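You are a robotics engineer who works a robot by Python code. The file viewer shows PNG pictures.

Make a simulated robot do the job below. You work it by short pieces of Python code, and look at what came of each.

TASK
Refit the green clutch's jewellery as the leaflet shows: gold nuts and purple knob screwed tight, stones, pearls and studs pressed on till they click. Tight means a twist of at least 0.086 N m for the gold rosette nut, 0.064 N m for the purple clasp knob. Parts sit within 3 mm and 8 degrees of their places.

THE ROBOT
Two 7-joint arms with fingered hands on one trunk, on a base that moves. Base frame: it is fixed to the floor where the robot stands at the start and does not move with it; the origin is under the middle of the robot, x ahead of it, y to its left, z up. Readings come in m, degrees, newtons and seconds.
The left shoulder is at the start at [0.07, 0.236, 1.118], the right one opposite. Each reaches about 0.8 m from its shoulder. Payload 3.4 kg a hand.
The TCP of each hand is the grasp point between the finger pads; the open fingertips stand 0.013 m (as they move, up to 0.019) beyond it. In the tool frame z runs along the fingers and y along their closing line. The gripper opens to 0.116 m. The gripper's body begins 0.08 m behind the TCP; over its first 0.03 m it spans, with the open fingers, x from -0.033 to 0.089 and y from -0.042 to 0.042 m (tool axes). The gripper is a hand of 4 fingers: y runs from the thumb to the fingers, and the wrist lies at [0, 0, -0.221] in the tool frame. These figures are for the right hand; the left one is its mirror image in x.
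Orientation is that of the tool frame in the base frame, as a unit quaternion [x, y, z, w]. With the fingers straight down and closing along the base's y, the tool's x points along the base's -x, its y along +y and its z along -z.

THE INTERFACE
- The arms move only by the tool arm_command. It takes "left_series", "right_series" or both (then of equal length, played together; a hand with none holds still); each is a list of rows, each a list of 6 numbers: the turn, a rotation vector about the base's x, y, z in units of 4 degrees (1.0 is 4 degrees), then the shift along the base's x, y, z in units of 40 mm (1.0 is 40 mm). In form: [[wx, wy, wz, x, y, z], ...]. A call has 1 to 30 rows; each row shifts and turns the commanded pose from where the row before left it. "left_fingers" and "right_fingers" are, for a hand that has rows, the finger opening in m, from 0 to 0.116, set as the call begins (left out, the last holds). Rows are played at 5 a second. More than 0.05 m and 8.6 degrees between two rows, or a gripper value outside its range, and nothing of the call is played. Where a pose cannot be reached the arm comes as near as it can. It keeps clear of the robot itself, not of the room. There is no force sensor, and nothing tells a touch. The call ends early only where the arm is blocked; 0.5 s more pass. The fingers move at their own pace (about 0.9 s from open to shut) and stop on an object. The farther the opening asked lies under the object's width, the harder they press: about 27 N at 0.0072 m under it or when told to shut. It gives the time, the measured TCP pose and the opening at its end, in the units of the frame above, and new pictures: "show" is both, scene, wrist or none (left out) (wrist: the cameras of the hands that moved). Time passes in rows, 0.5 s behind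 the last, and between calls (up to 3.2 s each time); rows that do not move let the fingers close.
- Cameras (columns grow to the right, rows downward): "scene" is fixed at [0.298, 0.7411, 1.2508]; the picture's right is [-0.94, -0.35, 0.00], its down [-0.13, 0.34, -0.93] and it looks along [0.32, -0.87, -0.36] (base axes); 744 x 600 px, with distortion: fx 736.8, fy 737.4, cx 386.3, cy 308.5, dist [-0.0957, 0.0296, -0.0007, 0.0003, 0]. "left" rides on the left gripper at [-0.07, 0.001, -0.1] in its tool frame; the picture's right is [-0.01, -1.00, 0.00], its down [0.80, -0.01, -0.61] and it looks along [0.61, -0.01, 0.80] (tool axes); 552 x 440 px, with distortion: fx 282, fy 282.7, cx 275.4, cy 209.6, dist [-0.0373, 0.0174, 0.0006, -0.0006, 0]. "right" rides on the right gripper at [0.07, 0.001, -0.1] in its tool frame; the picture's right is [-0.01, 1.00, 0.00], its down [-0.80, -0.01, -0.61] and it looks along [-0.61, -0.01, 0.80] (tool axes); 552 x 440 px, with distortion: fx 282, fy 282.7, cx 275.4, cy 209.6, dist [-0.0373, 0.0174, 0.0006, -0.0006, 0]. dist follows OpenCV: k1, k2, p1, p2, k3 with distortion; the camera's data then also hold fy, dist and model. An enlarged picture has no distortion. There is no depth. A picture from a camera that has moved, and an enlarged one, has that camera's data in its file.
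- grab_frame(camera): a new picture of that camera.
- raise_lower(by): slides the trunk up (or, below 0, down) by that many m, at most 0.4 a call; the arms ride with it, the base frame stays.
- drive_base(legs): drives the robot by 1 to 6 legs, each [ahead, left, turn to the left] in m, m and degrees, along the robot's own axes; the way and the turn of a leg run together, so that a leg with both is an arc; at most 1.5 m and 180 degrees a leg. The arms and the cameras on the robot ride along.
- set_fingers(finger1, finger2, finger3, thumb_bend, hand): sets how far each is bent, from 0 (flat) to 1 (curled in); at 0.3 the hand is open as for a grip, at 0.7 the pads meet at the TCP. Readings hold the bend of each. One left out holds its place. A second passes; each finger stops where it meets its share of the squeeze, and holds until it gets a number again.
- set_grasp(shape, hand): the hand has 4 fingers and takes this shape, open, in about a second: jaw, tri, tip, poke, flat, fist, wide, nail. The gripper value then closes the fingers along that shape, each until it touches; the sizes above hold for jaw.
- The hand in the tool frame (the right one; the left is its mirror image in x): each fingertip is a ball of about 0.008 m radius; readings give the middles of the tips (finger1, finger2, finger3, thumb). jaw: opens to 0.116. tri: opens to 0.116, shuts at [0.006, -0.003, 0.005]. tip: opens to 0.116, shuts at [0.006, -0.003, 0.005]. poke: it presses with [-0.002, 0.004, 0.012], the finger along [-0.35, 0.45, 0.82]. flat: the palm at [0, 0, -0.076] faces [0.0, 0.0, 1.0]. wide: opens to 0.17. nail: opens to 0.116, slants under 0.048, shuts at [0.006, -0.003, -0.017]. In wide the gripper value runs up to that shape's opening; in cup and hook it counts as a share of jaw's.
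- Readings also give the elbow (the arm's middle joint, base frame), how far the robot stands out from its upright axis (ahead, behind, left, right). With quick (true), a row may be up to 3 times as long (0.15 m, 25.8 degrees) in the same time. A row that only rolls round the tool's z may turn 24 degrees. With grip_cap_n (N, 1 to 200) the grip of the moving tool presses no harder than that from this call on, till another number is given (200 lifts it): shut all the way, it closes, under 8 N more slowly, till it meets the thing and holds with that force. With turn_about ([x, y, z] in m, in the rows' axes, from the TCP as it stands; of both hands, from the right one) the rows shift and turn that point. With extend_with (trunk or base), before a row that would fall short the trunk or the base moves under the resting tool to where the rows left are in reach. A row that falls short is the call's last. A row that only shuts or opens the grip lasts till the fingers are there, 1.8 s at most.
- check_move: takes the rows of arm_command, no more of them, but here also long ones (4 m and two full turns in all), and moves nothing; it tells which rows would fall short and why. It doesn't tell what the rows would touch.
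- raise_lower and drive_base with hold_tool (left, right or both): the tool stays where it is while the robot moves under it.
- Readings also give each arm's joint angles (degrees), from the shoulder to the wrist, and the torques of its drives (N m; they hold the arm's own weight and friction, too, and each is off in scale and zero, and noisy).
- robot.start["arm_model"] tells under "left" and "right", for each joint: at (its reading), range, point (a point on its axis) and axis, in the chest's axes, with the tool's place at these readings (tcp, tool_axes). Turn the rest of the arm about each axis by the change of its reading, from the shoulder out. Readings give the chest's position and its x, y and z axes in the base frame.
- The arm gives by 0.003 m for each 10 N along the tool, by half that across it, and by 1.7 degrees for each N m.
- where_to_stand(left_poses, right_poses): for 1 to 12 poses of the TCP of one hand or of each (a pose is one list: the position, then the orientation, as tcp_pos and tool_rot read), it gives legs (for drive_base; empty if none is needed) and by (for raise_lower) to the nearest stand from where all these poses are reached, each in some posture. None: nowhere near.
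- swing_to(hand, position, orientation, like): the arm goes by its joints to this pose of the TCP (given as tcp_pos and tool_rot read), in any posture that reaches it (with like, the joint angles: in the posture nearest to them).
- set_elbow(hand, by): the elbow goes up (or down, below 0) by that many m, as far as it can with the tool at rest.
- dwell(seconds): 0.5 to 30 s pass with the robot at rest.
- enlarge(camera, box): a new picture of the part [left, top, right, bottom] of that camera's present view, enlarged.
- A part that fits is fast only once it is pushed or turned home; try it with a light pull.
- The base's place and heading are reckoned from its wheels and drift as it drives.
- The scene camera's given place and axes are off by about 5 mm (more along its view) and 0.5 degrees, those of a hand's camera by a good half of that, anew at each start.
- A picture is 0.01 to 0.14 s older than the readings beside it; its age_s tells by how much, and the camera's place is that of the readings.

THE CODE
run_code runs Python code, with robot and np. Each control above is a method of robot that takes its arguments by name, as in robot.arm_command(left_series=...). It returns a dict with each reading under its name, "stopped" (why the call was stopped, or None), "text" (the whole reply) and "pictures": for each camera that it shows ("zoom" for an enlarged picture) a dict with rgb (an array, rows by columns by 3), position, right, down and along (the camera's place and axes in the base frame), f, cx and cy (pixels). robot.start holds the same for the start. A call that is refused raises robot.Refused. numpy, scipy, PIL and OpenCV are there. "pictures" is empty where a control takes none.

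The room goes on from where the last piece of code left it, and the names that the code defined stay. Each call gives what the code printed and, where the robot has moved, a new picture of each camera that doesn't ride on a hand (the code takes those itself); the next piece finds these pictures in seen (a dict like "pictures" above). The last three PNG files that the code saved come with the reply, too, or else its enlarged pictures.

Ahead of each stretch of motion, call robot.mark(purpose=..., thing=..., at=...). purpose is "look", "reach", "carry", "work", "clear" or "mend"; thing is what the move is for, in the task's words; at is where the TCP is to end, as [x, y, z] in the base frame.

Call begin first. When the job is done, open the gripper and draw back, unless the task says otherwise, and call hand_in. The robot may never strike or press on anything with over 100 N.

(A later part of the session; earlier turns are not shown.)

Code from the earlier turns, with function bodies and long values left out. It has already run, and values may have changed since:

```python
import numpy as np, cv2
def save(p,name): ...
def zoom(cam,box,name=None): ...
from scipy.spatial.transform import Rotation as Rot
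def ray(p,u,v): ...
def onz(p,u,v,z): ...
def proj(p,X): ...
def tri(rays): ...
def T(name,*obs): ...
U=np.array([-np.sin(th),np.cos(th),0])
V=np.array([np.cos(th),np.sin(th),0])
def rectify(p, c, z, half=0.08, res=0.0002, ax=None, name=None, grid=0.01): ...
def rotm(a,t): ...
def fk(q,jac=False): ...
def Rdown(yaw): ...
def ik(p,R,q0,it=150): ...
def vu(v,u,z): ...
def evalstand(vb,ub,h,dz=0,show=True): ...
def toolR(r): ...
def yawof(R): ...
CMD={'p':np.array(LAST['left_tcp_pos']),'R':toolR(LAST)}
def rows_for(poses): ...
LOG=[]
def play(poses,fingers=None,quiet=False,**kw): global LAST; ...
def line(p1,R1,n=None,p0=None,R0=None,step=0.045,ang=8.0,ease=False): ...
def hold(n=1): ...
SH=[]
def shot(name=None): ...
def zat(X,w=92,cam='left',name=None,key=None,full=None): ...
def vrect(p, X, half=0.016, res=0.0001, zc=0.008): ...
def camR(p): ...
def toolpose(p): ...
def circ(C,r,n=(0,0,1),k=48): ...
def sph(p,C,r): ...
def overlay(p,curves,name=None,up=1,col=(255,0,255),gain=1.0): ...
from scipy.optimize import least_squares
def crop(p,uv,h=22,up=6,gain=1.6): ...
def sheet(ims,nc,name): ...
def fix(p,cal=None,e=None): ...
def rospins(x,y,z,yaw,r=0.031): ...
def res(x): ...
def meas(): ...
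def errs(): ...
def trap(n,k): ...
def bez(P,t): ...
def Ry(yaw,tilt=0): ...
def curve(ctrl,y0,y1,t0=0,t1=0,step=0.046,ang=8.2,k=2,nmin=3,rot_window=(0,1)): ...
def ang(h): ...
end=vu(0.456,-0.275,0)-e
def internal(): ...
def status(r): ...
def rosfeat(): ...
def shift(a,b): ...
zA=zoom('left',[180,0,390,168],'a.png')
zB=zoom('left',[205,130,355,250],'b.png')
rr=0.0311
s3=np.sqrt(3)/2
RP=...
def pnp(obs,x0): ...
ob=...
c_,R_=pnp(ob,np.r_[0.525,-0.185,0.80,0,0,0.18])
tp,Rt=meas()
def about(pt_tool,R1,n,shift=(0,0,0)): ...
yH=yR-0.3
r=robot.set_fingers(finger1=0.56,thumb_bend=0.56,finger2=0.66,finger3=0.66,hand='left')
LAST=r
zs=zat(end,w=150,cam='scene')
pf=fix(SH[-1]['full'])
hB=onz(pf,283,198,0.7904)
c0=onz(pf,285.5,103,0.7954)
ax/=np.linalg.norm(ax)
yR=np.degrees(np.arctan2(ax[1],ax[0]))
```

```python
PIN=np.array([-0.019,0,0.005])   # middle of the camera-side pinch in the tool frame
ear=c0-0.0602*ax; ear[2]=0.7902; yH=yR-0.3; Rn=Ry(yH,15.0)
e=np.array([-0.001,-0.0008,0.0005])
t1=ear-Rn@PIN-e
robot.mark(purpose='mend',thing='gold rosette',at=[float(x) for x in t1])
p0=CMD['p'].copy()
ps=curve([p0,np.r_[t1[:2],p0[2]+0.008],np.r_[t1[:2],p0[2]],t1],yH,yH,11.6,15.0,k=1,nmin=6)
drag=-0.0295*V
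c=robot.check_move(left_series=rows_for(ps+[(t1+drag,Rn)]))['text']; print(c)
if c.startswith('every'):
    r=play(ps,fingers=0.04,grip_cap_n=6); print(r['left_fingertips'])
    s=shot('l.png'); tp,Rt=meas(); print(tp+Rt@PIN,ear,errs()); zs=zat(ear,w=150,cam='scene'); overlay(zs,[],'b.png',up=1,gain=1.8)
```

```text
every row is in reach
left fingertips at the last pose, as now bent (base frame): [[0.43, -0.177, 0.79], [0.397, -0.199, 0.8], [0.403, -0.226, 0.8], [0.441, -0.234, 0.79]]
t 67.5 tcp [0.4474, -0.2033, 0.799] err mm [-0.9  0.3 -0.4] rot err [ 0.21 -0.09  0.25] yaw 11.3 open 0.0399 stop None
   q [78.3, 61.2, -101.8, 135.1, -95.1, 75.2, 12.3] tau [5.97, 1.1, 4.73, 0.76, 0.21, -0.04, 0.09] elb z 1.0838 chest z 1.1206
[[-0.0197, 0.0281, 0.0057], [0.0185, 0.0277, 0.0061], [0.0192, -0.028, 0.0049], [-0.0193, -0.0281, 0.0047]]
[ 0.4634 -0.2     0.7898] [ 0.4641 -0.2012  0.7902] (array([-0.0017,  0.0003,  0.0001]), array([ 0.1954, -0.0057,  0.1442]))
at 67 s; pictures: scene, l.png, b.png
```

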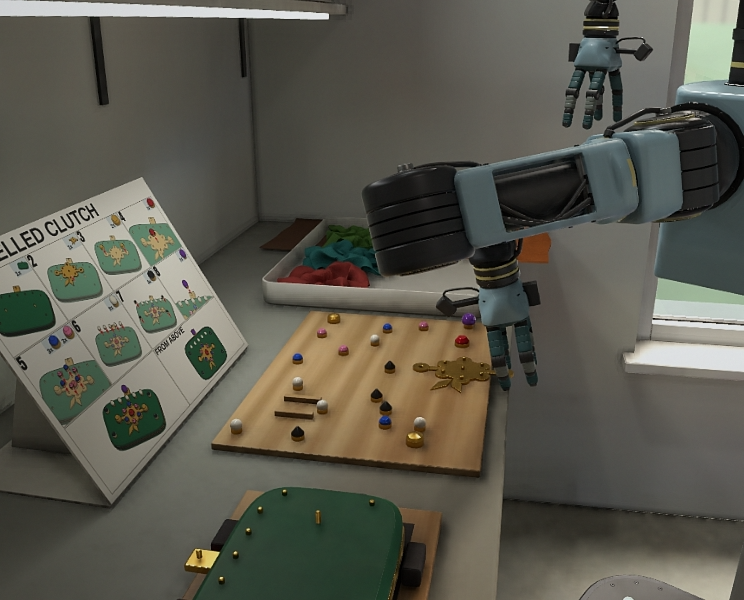

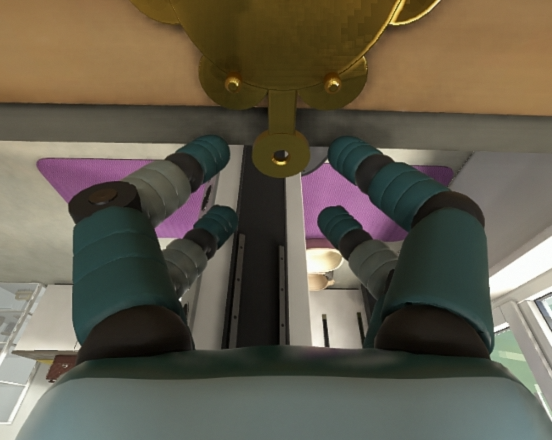

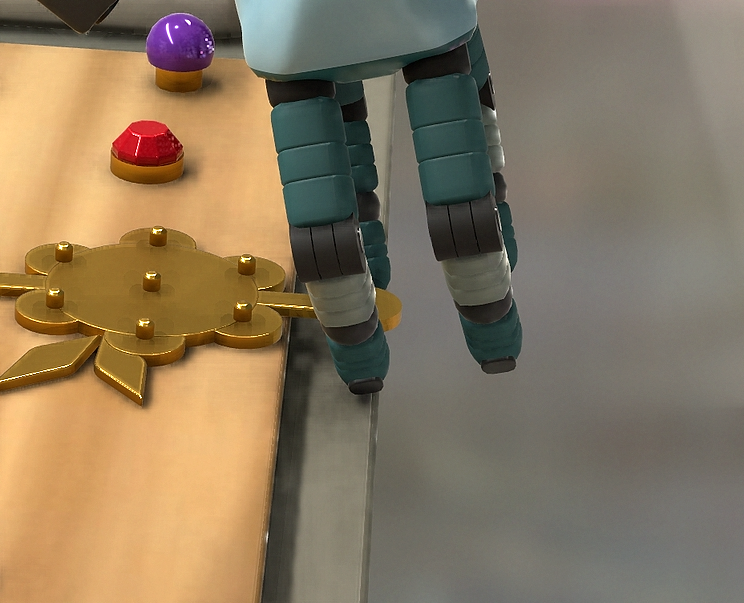

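```python
r=play(hold(1),fingers=0.0,grip_cap_n=6); print(r['left_fingertips'])
s=shot(); F0=zoom('left',[215,105,345,209]); 
if 0.015<r['left_opening']<0.027:
    r=play(line(CMD['p']-0.029*V,CMD['R'],n=6,ease=True)); print(r['left_fingertips'])
    s=shot('l.png'); tp,Rt=meas(); print((tp+Rt@PIN)@V,errs()); F1=zoom('left',[215,105,345,209]); sheet([np.asarray(f['rgb']).astype('uint8') for f in (F0,F1)],2,'a.png')
zs=zat(ear,w=150,cam='scene'); overlay(zs,[],'b.png',up=1,gain=1.8);
```

```text
t 68.9 tcp [0.4473, -0.2038, 0.799] err mm [-1.  -0.2 -0.4] rot err [ 0.1  -0.1   0.26] yaw 11.2 open 0.0125 stop None
   q [78.3, 61.1, -101.8, 135.1, -95.2, 75.2, 12.5] tau [6.03, 0.77, 4.75, 1.35, 0.08, -0.07, 0.0] elb z 1.0814 chest z 1.1206
[[-0.0188, 0.0195, 0.0053], [0.0186, 0.01, 0.0051], [0.019, -0.0067, 0.004], [-0.0204, -0.0181, 0.0047]]
at 69 s; pictures: scene, b.png
```

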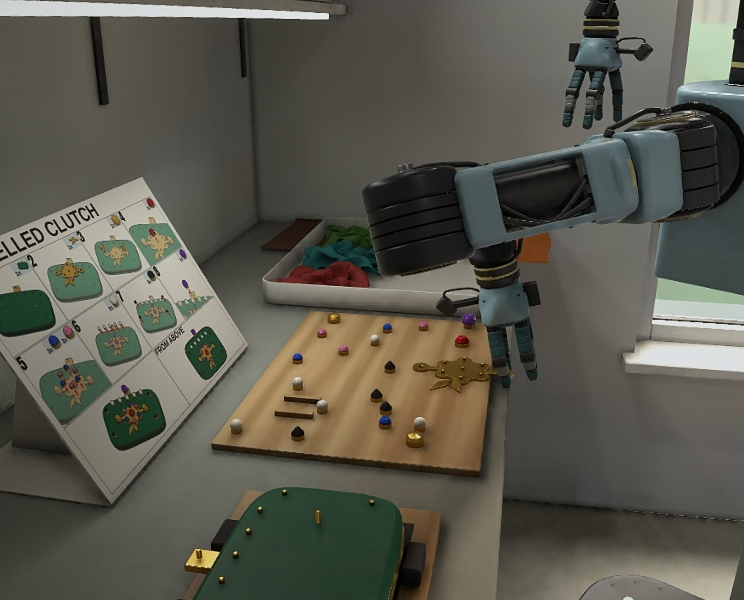

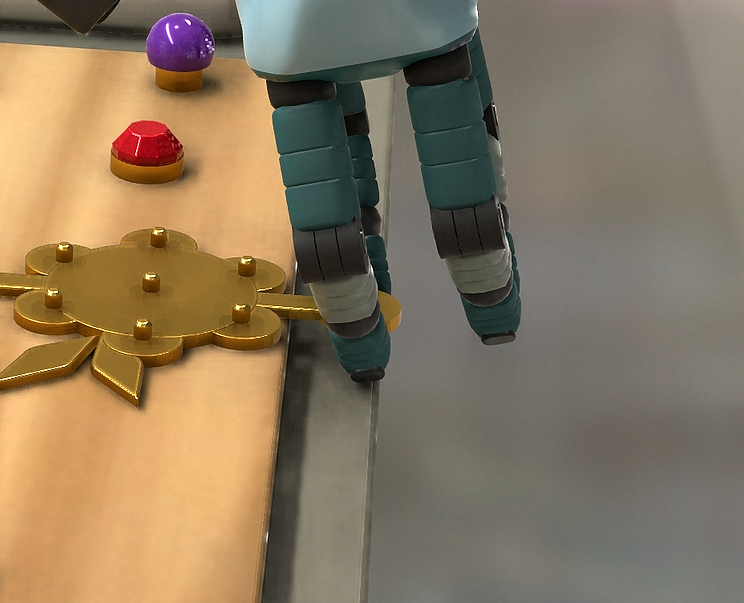

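```python
r=play(line(CMD['p']-0.029*V,CMD['R'],n=6,ease=True)); print(r['left_fingertips'])
s=shot('l.png'); tp,Rt=meas(); print((tp+Rt@PIN)@V,errs()); F1=zoom('left',[215,105,345,209]); sheet([np.asarray(f['rgb']).astype('uint8') for f in (F0,F1)],2,'a.png')
zs=zat(ear,w=150,cam='scene'); overlay(zs,[],'b.png',up=1,gain=1.8);
```

```text
t 70.8 tcp [0.4202, -0.21, 0.7979] err mm [ 0.4 -1.2 -1.5] rot err [ 0.21 -0.09  0.25] yaw 11.3 open 0.0115 stop None
   q [77.0, 59.6, -102.5, 139.3, -98.2, 74.9, 18.5] tau [5.91, 0.63, 4.81, 1.45, 0.24, 0.01, -0.04] elb z 1.0793 chest z 1.1206
[[-0.0183, 0.0194, 0.0039], [0.0195, 0.0082, 0.0039], [0.0193, -0.0039, 0.0053], [-0.0185, -0.0173, 0.0041]]
0.39293930145302 (array([-0.0002, -0.0008,  0.0003]), array([0.1584, 0.0283, 0.1902]))
at 71 s; pictures: scene, l.png, a.png, b.png
```

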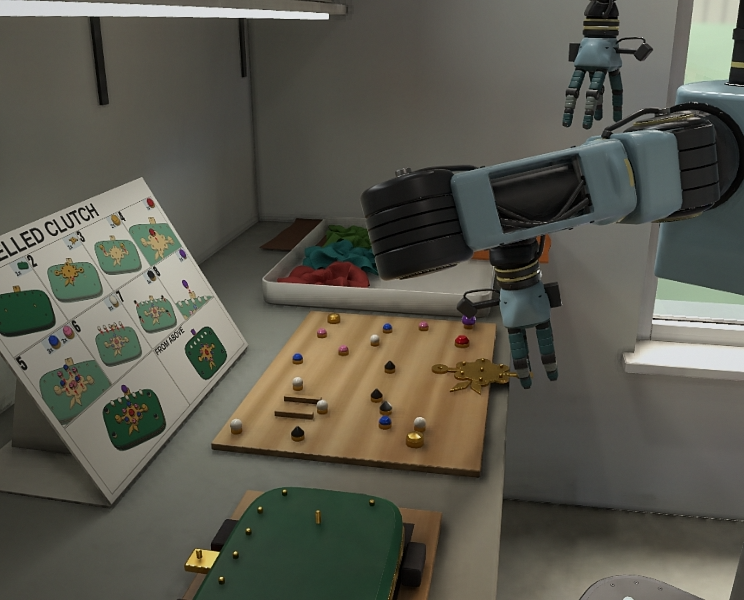

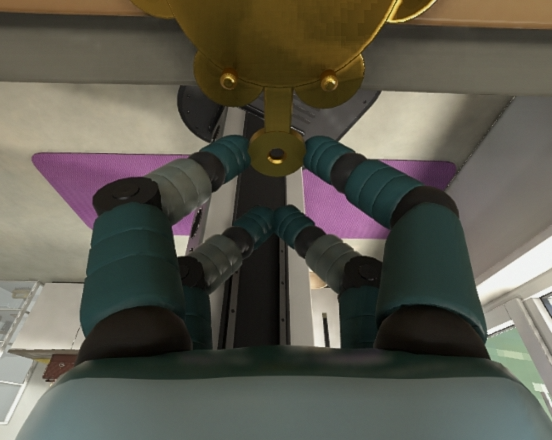

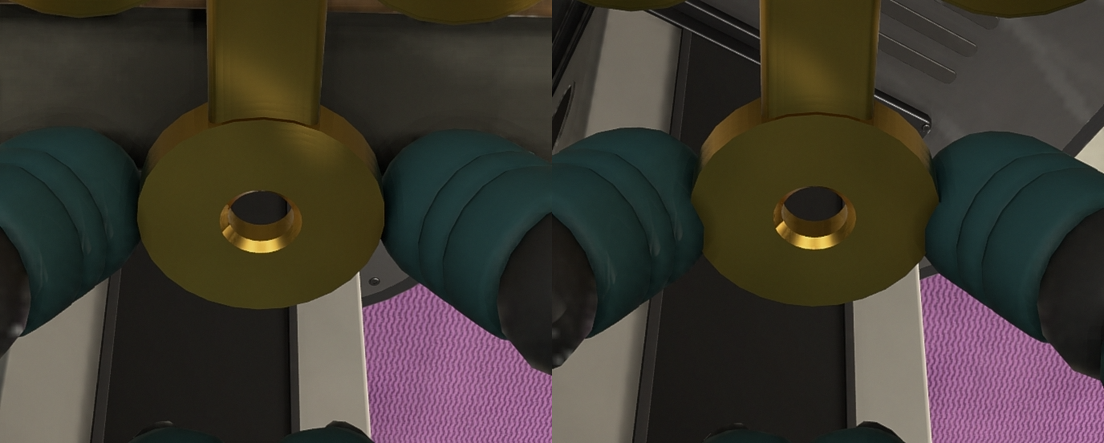

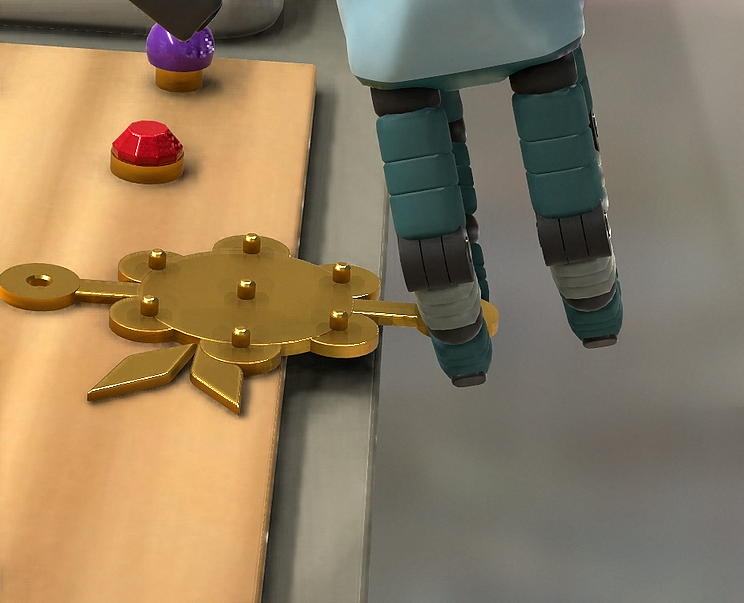

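```python
pf=fix(SH[-1]['full'])
hB=onz(fix(F1),262,217,0.7904); pa=onz(pf,228,80,0.7954); pb_=onz(pf,329.5,83,0.7954); m=(pa+pb_)/2; ax=np.cross(pa-pb_,[0,0,1.]); ax/=np.linalg.norm(ax)
ax2=(m-hB)*[1,1,0]; print(np.degrees(np.arctan2(ax[1],ax[0])),np.degrees(np.arctan2(ax2[1],ax2[0])),np.linalg.norm(ax2),np.linalg.norm(pa-pb_))
ax=ax+ax2/np.linalg.norm(ax2); ax/=np.linalg.norm(ax); yR=np.degrees(np.arctan2(ax[1],ax[0])); c0=hB+0.0602*ax; print(c0,c0@V,yR)
tg=c0-0.0408*ax; tg[2]=0.7962; yH=yR-0.25
robot.mark(purpose='reach',thing='gold rosette',at=[float(x) for x in tg])
e=np.array([-0.0015,-0.0005,0.0002])
ps=hold(2)+line(tg-e,Ry(yH,3.0),n=6,ease=True)
r=play(ps,fingers=0.064); print(r['left_fingertips'])
s=shot('l.png'); print(meas()[0],tg,errs()); zs=zat(end,w=124,cam='scene'); overlay(zs,[],'b.png',up=1,gain=1.8);
```

```text
10.47104500491211 11.046754118195885 0.034294057586386324 0.031188011129451586
[ 0.4959 -0.1936  0.7904] 0.45376037170079536 10.758899561553996
t 73.6 tcp [0.4567, -0.202, 0.7964] err mm [-0.6 -1.3  0.4] rot err [-0.07  0.1   0.17] yaw 10.7 open 0.0639 stop None
   q [78.5, 59.2, -103.9, 140.8, -109.7, 78.8, 22.6] tau [6.43, 1.13, 4.56, 1.49, 0.02, 0.2, 0.07] elb z 1.0831 chest z 1.1206
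[[-0.0189, 0.0396, 0.005], [0.0188, 0.04, 0.0051], [0.019, -0.0397, 0.0045], [-0.019, -0.0399, 0.0043]]
[ 0.4543 -0.2024  0.7953] [ 0.4558 -0.2012  0.7962] (array([-0.003 , -0.0017, -0.0007]), array([-0.1058,  0.066 ,  0.2802]))
at 74 s; pictures: scene, l.png, b.png
```

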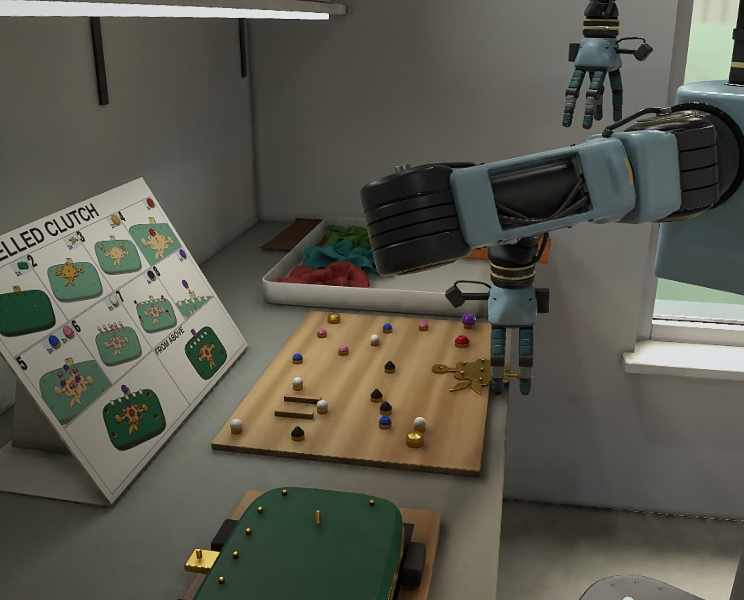

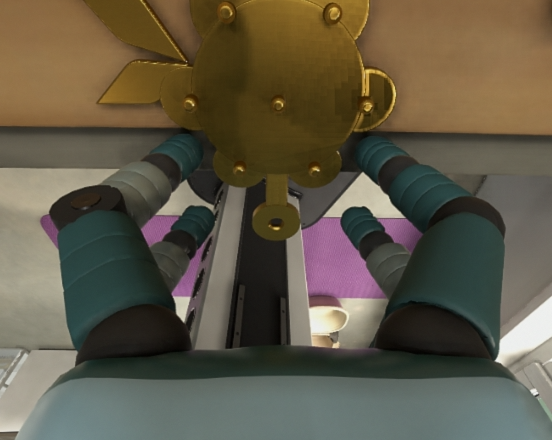

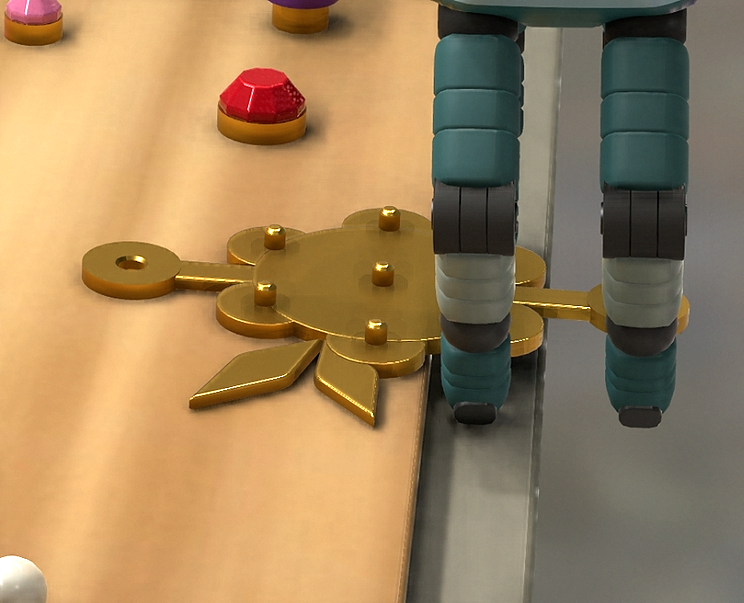

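```python
r=robot.set_fingers(finger1=0.57,thumb_bend=0.57,finger2=0.67,finger3=0.67,hand='left'); LAST=r; status(r); print(r['left_fingertips'],r['left_bend'])
s=shot('l.png'); zs=zat(end,w=124,cam='scene'); overlay(zs,[],'b.png',up=1,gain=1.8); G0=zoom('left',[170,80,390,256],'a.png')
```

```text
t 75.0 tcp [0.4566, -0.2018, 0.7965] err mm [-0.7 -1.1  0.5] rot err [-0.07  0.1   0.17] yaw 10.7 open 0.0491 stop None
   q [78.5, 59.2, -103.9, 140.8, -109.8, 78.8, 22.6] tau [6.02, 0.24, 4.47, 1.41, 0.1, 0.12, 0.06] elb z 1.0831 chest z 1.1206
[[-0.0186, 0.0356, 0.0055], [0.019, 0.0301, 0.0062], [0.0194, -0.0298, 0.0058], [-0.0185, -0.0283, 0.005]] [0.5, 0.55, 0.56, 0.57]
at 75 s; pictures: scene, l.png, b.png, a.png
```

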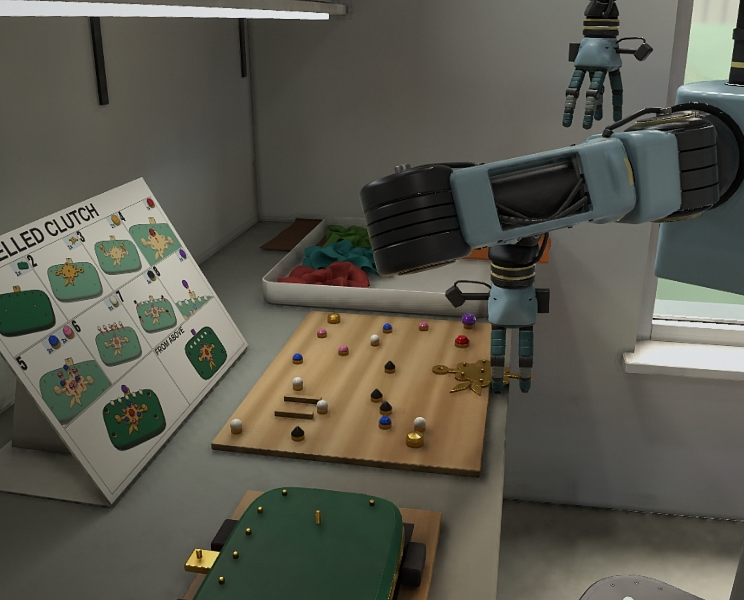

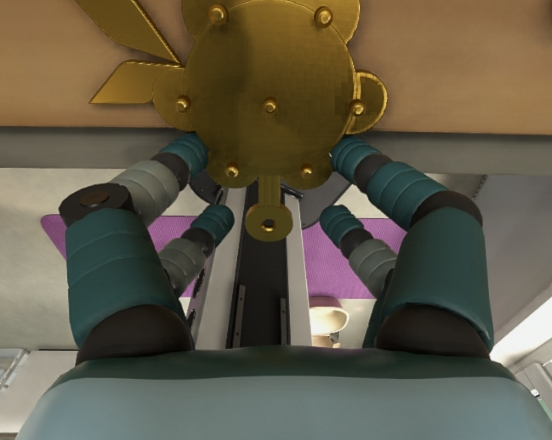

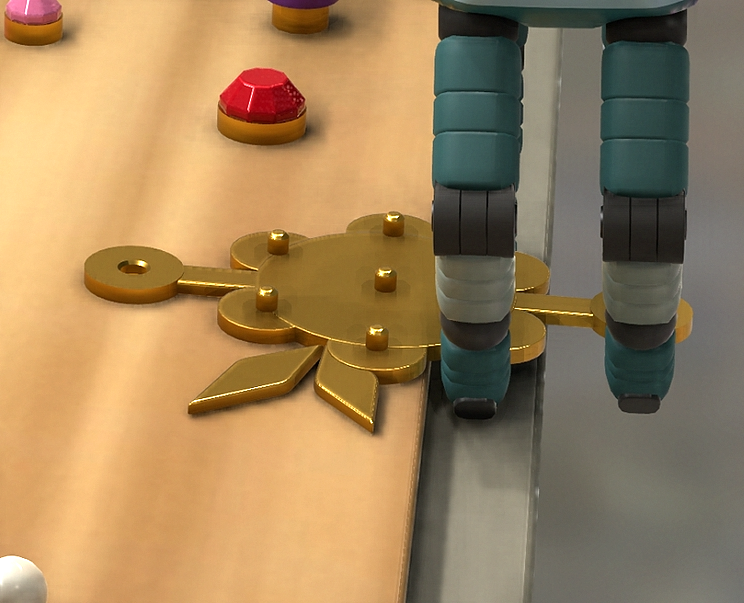

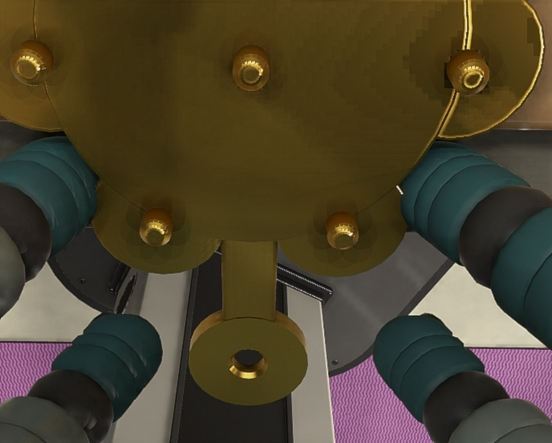

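```python
r=robot.set_fingers(finger2=0.67,finger3=0.69,hand='left'); LAST=r; status(r); print(r['left_fingertips'],r['left_bend'])
s=shot('l.png'); 
G=[zoom('left',[160,115,252,189]),zoom('left',[290,115,382,189]),zoom('left',[222,182,314,256]),zoom('left',[170,80,390,256])]
sheet([np.clip(np.asarray(f['rgb'])*1.5,0,255).astype('uint8') for f in G],2,'a.png')
```

```text
t 76.1 tcp [0.4566, -0.2018, 0.7964] err mm [-0.7 -1.1  0.4] rot err [-0.07  0.1   0.17] yaw 10.7 open 0.0496 stop None
   q [78.5, 59.2, -103.9, 140.8, -109.8, 78.8, 22.6] tau [6.0, 0.2, 4.75, 1.84, 0.04, 0.01, 0.08] elb z 1.0831 chest z 1.1206
[[-0.0187, 0.0351, 0.0067], [0.0189, 0.022, 0.0065], [0.019, -0.0219, 0.0064], [-0.019, -0.0304, 0.0051]] [0.51, 0.6, 0.6, 0.55]
at 76 s; pictures: scene, l.png, a.png
```

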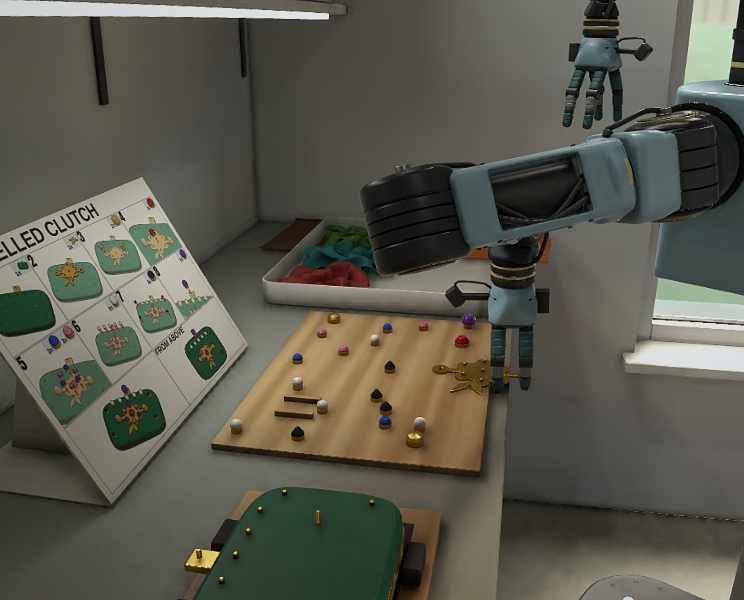

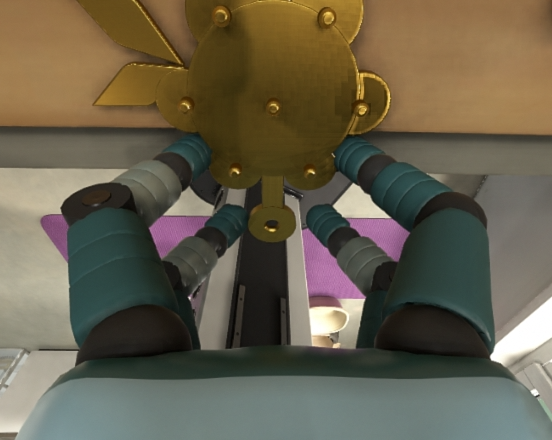

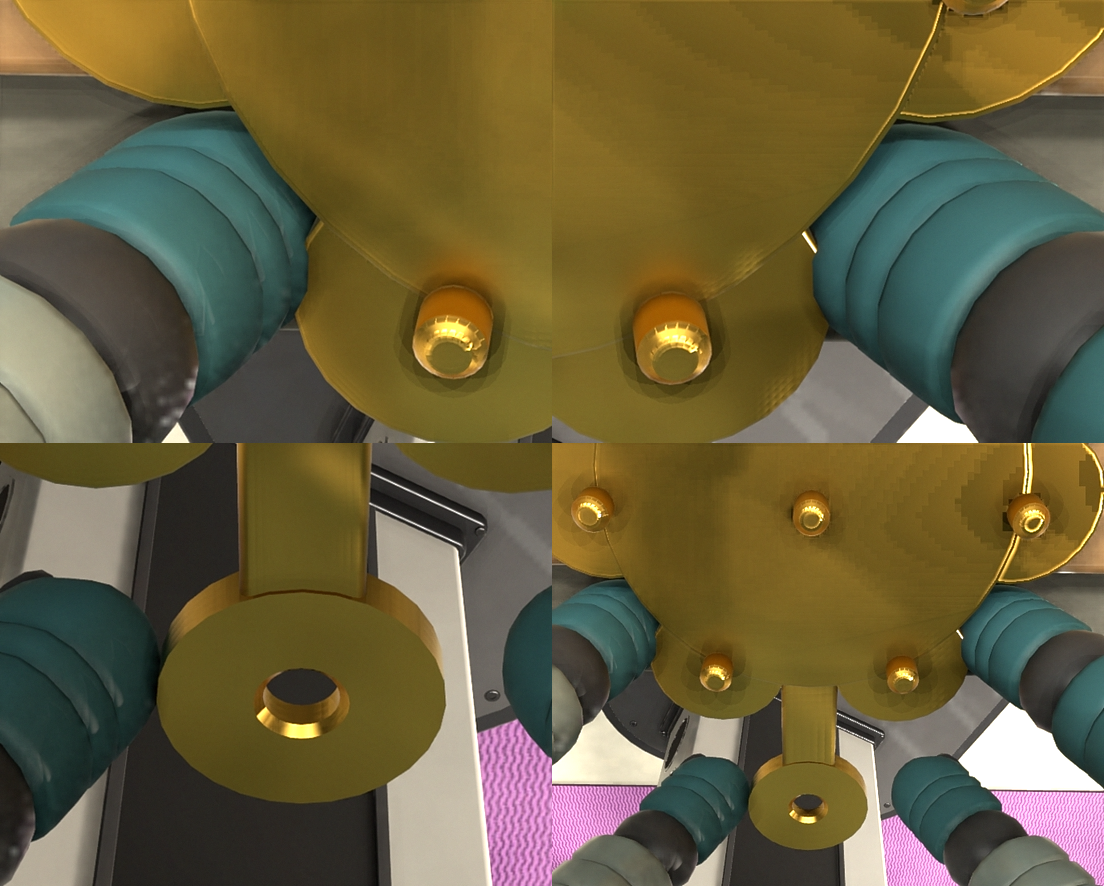

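```python
r=robot.dwell(seconds=1.5); LAST=r; status(r); print(r['left_fingertips'],r['left_bend'])
def look4(name='a.png'):
    G=[zoom('left',[160,115,252,189]),zoom('left',[290,115,382,189]),zoom('left',[222,182,314,256]),zoom('left',[170,80,390,256])]
    sheet([np.clip(np.asarray(f['rgb'])*1.5,0,255).astype('uint8') for f in G],2,name); return G
s=shot('l.png'); G=look4()
```

```text
t 77.6 tcp [0.4566, -0.2018, 0.7964] err mm [-0.7 -1.1  0.4] rot err [-0.07  0.1   0.17] yaw 10.7 open 0.0496 stop None
   q [78.5, 59.2, -103.9, 140.8, -109.8, 78.8, 22.6] tau [5.88, 0.15, 4.37, 1.53, 0.02, 0.03, 0.09] elb z 1.0831 chest z 1.1206
[[-0.0187, 0.0351, 0.0067], [0.0189, 0.022, 0.0065], [0.0195, -0.021, 0.0074], [-0.019, -0.0304, 0.0051]] [0.51, 0.6, 0.6, 0.55]
at 78 s; pictures: scene, l.png, a.png
```

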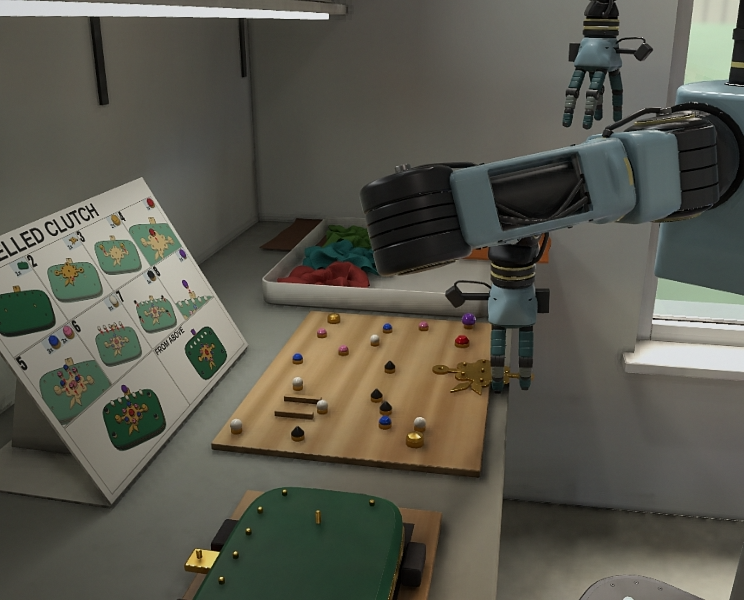

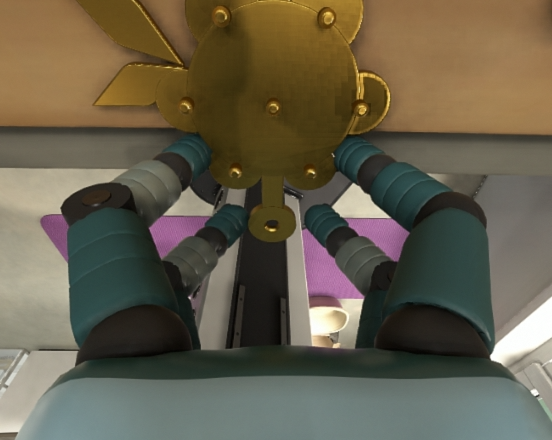

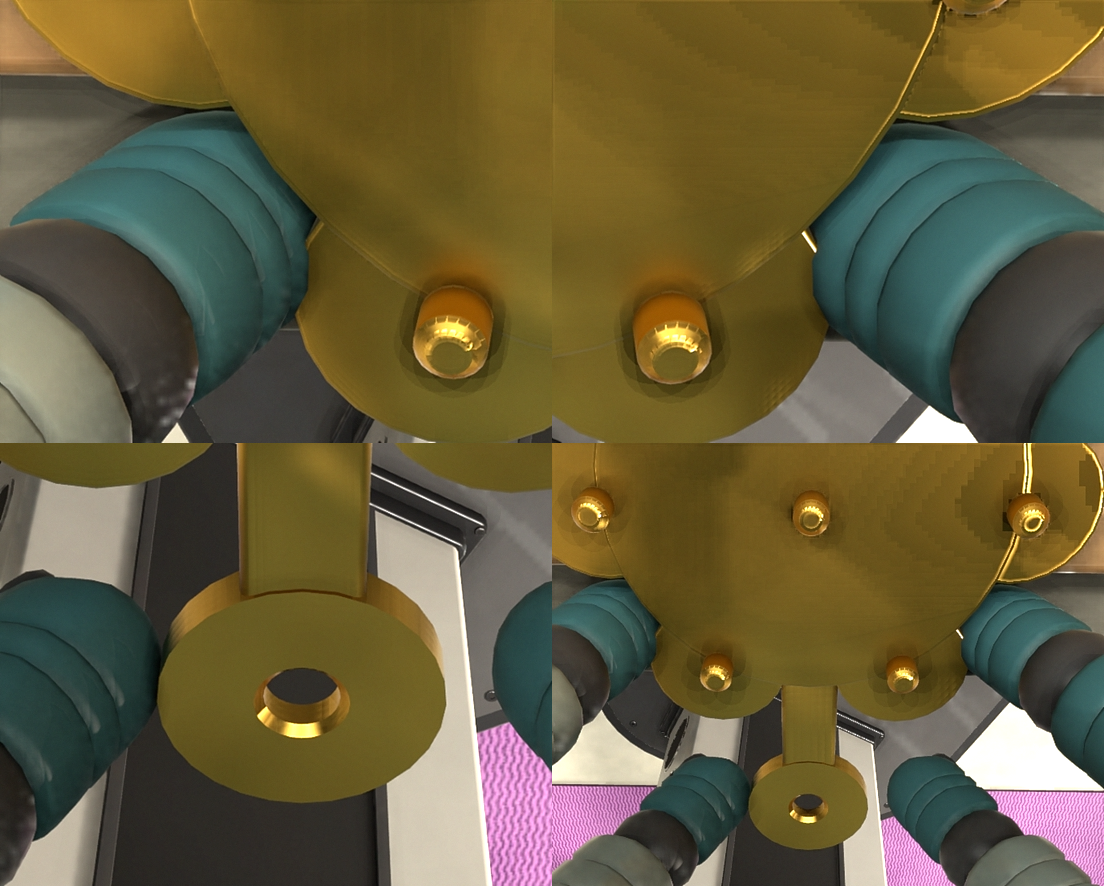

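```python
r=robot.set_fingers(finger2=0.66,finger3=0.69,hand='left'); LAST=r; status(r); print(r['left_fingertips'],r['left_bend'])
s=shot('l.png'); G=look4()
```

```text
t 78.4 tcp [0.4566, -0.2018, 0.7964] err mm [-0.7 -1.1  0.4] rot err [-0.07  0.1   0.17] yaw 10.7 open 0.0488 stop None
   q [78.5, 59.2, -103.9, 140.9, -109.8, 78.8, 22.6] tau [5.6, 0.11, 4.46, 1.3, 0.1, 0.12, 0.02] elb z 1.0831 chest z 1.1206
[[-0.0187, 0.0351, 0.0067], [0.0184, 0.0204, 0.0064], [0.019, -0.016, 0.006], [-0.019, -0.0284, 0.0044]] [0.51, 0.61, 0.64, 0.56]
at 78 s; pictures: scene, l.png, a.png
```

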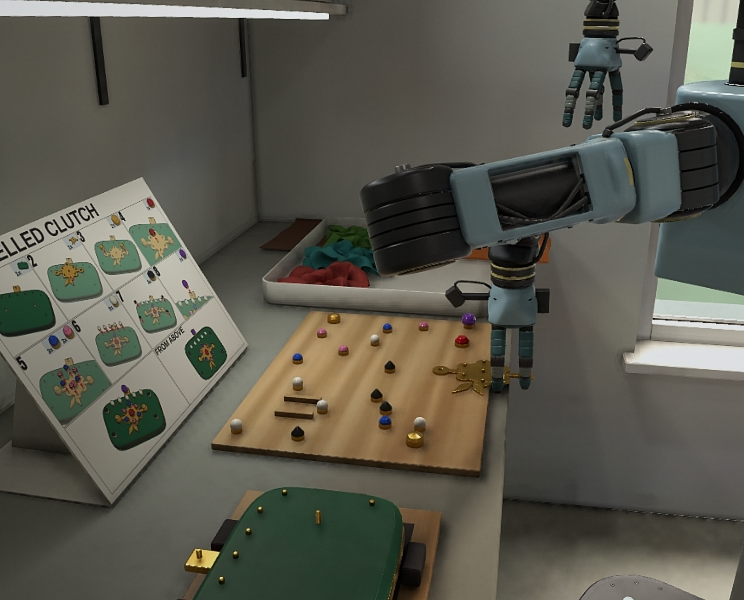

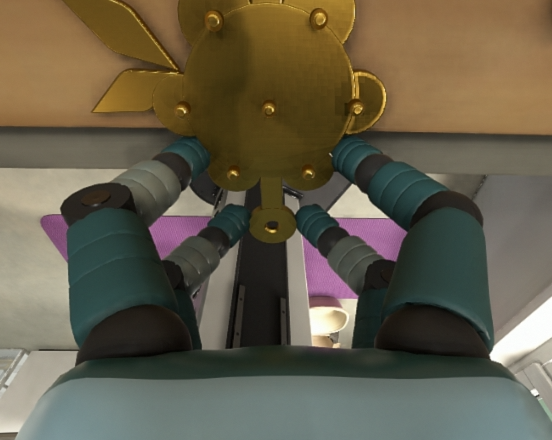

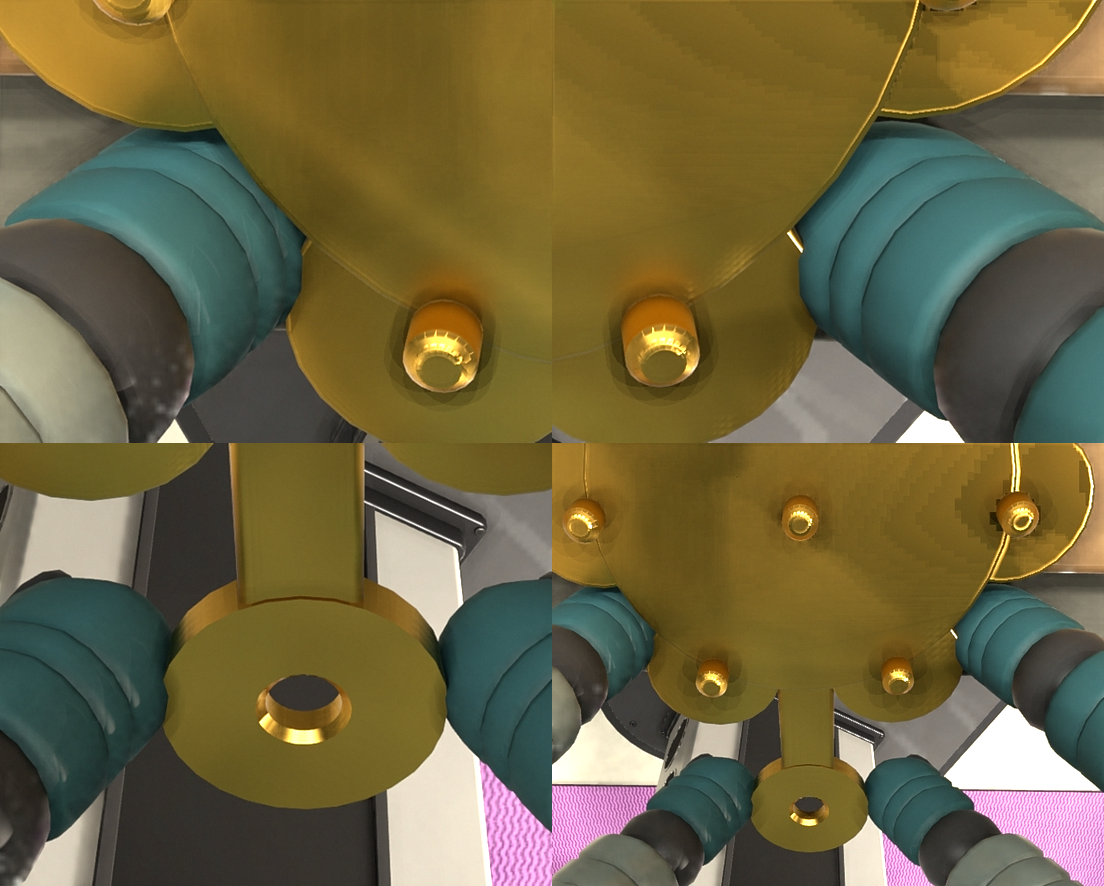

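```python
robot.mark(purpose='carry',thing='gold rosette',at=[0.543,0.26,0.85])
p0=CMD['p'].copy()
ps=[(p0+[0,0,0.003],CMD['R']),(p0+[0,0,0.008],CMD['R']),(p0+0.003*V+[0,0,0.014],CMD['R']),(p0+0.012*V+[0,0,0.019],CMD['R']),(p0+0.024*V+[0,0,0.022],CMD['R']),(p0+0.034*V+[0,0,0.023],CMD['R'])]
r=play(ps); print(r['left_fingertips'])
s=shot('l.png'); G1=look4(); zs=zat(end,w=150,cam='scene'); overlay(zs,[],'b.png',up=1,gain=1.8);
```

```text
t 80.2 tcp [0.4901, -0.1948, 0.8191] err mm [-0.7 -0.1  0.1] rot err [-0.07  0.1   0.17] yaw 10.7 open 0.0488 stop None
   q [81.8, 62.4, -99.9, 137.7, -102.6, 80.6, 15.2] tau [6.75, 0.28, 5.07, 1.07, 0.03, 0.14, -0.01] elb z 1.0936 chest z 1.1206
[[-0.019, 0.037, 0.0063], [0.0184, 0.0204, 0.0064], [0.019, -0.016, 0.006], [-0.019, -0.0284, 0.0044]]
at 80 s; pictures: scene, l.png, a.png, b.png
```

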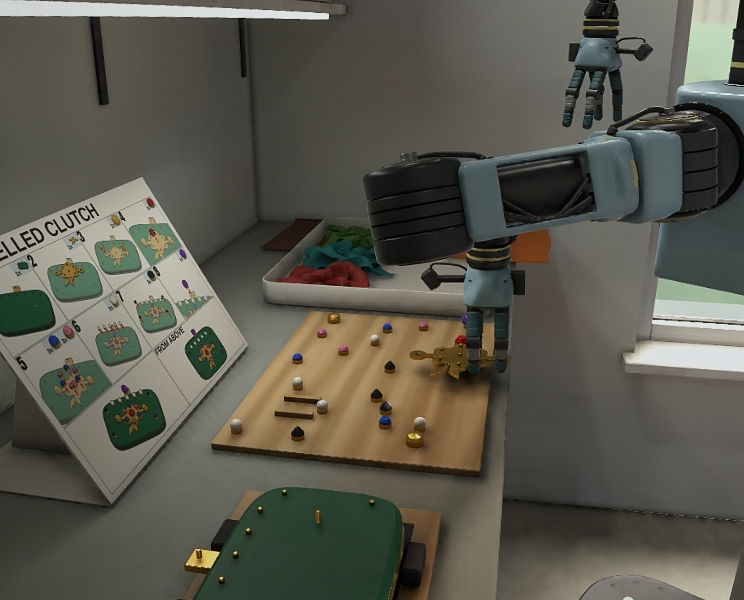

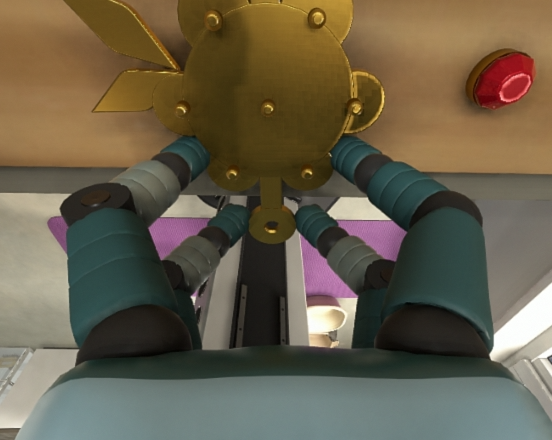

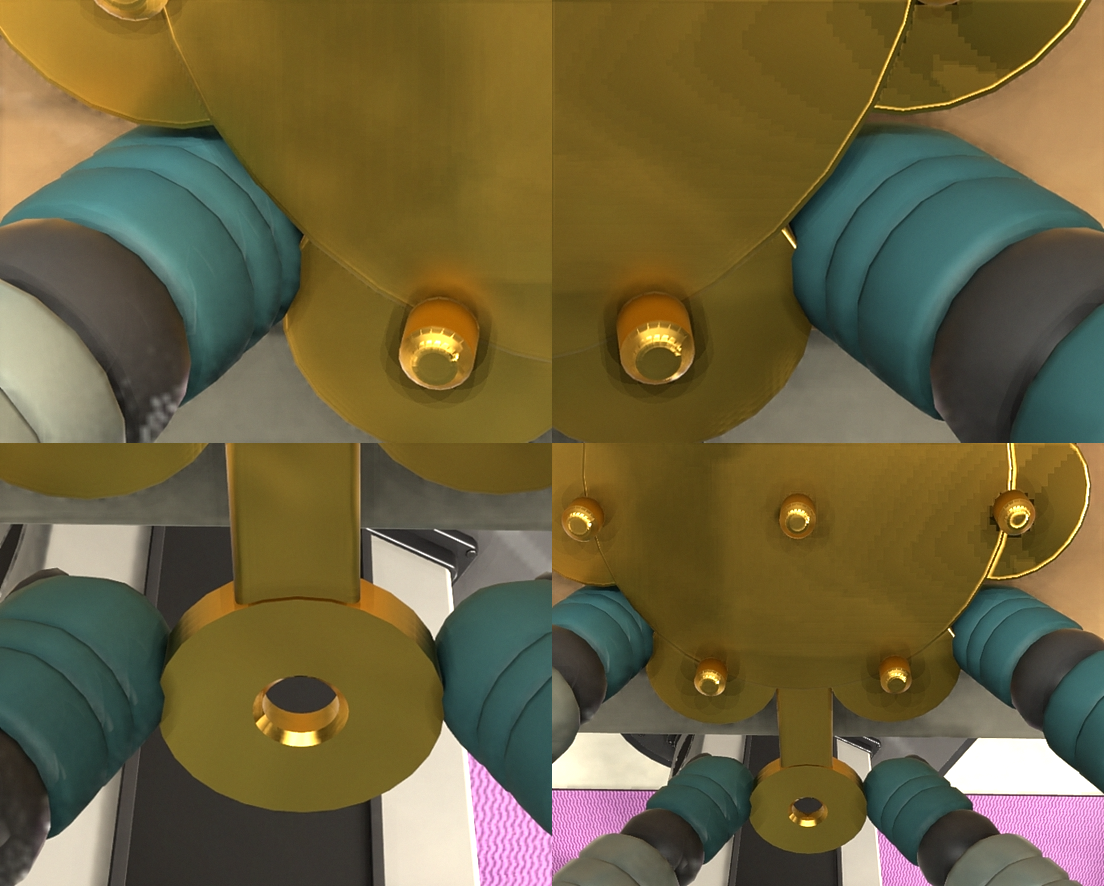

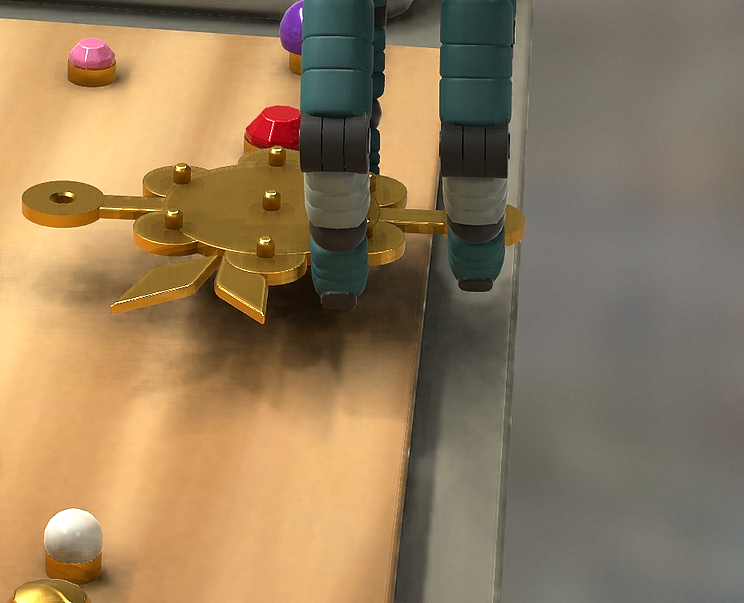

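```python
p0=CMD['p'].copy(); y0=yawof(CMD['R'])
endc=np.array([0.534,0.301,0.872])-0.0425*U-0.012*V
path=curve([p0,p0+[0.015,0.0,0.05],[0.53,-0.12,0.875],[0.54,0.1,0.875],endc],y0,99.6,3.0,3.0,step=0.02,ang=5,k=4)
print(len(path)); print(robot.check_move(left_series=rows_for(path[:30]))['text'][:200])
r=play(path[:8]); print(r['left_fingertips'],CMD['p'])
s=shot('l.png'); G2=look4()
```

```text
28
every row is in reach
left fingertips at the last pose, as now bent (base frame): [[0.491, 0.269, 0.865], [0.512, 0.234, 0.867], [0.548, 0.24, 0.867], [0.554, 0.28, 0.866]]
t 82.4 tcp [0.5189, -0.0986, 0.8674] err mm [-0.8  1.8  0.5] rot err [0.1  0.26 0.46] yaw 33.3 open 0.0488 stop None
   q [85.5, 88.0, -92.9, 141.2, -92.9, 84.9, 14.3] tau [4.68, -0.33, 4.91, -0.32, 0.13, 0.1, 0.1] elb z 1.1136 chest z 1.1206
[[-0.019, 0.037, 0.0063], [0.0184, 0.0204, 0.0064], [0.019, -0.016, 0.006], [-0.019, -0.0284, 0.0044]] [ 0.5197 -0.1004  0.8669]
at 82 s; pictures: scene, l.png, a.png
```

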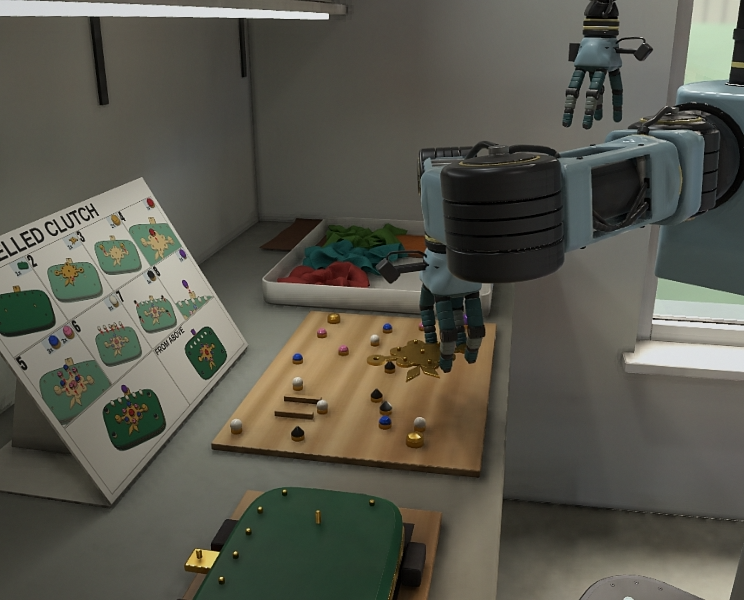

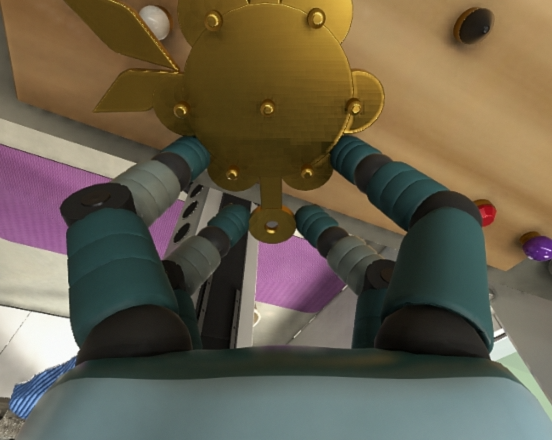

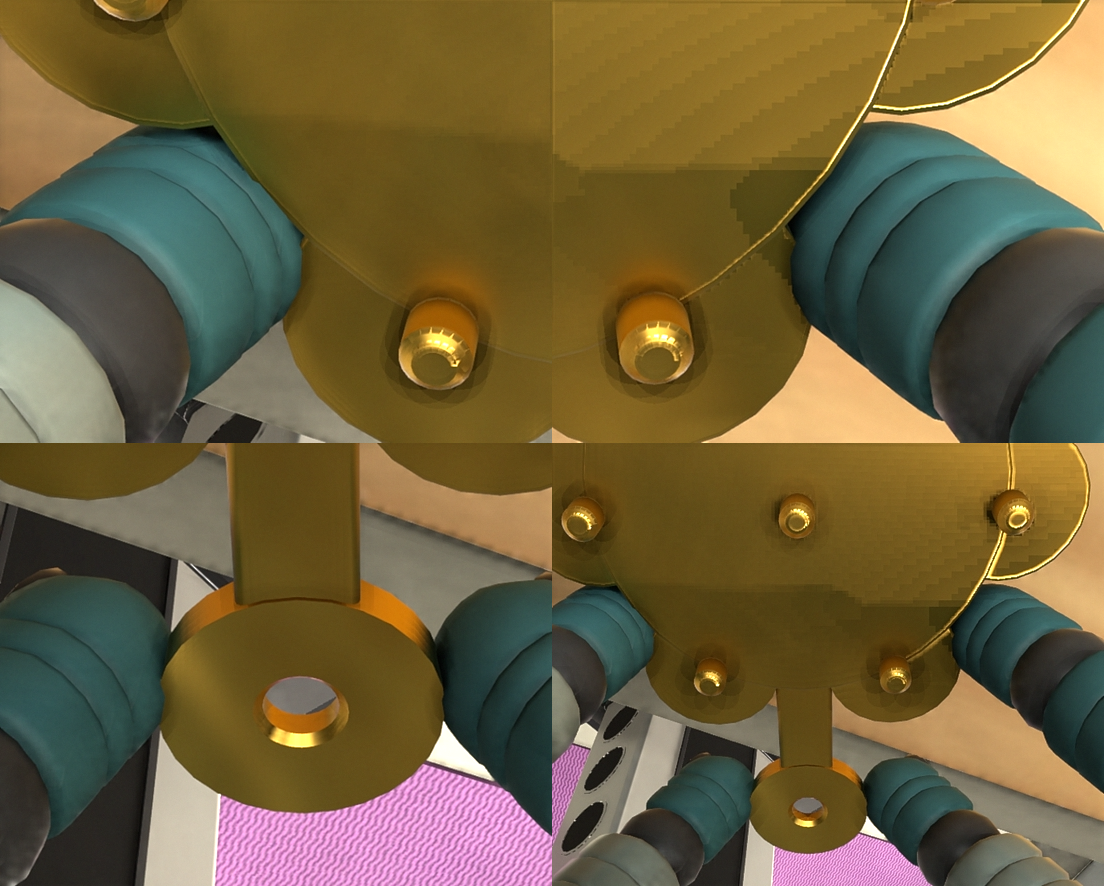

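```python
r=play(path[8:]); print(r['left_fingertips'])
s=shot('l.png'); print(meas()[0],errs()); G3=look4()
```

```text
t 87.6 tcp [0.5278, 0.2555, 0.8718] err mm [-1.9 -1.5 -0.2] rot err [-0.18  0.15 -0.11] yaw 99.5 open 0.0487 stop None
   q [91.0, 126.0, -94.8, 101.6, -88.4, 86.2, 3.1] tau [-1.25, 0.04, 5.66, -0.37, 0.08, -0.02, 0.09] elb z 1.1127 chest z 1.1175
[[-0.019, 0.037, 0.0063], [0.0184, 0.0204, 0.0064], [0.019, -0.016, 0.006], [-0.019, -0.0284, 0.0044]]
[0.5265 0.2553 0.8708] (array([-0.0032, -0.0017, -0.0012]), array([-0.0896,  0.1371, -0.0069]))
at 88 s; pictures: scene, l.png, a.png
```

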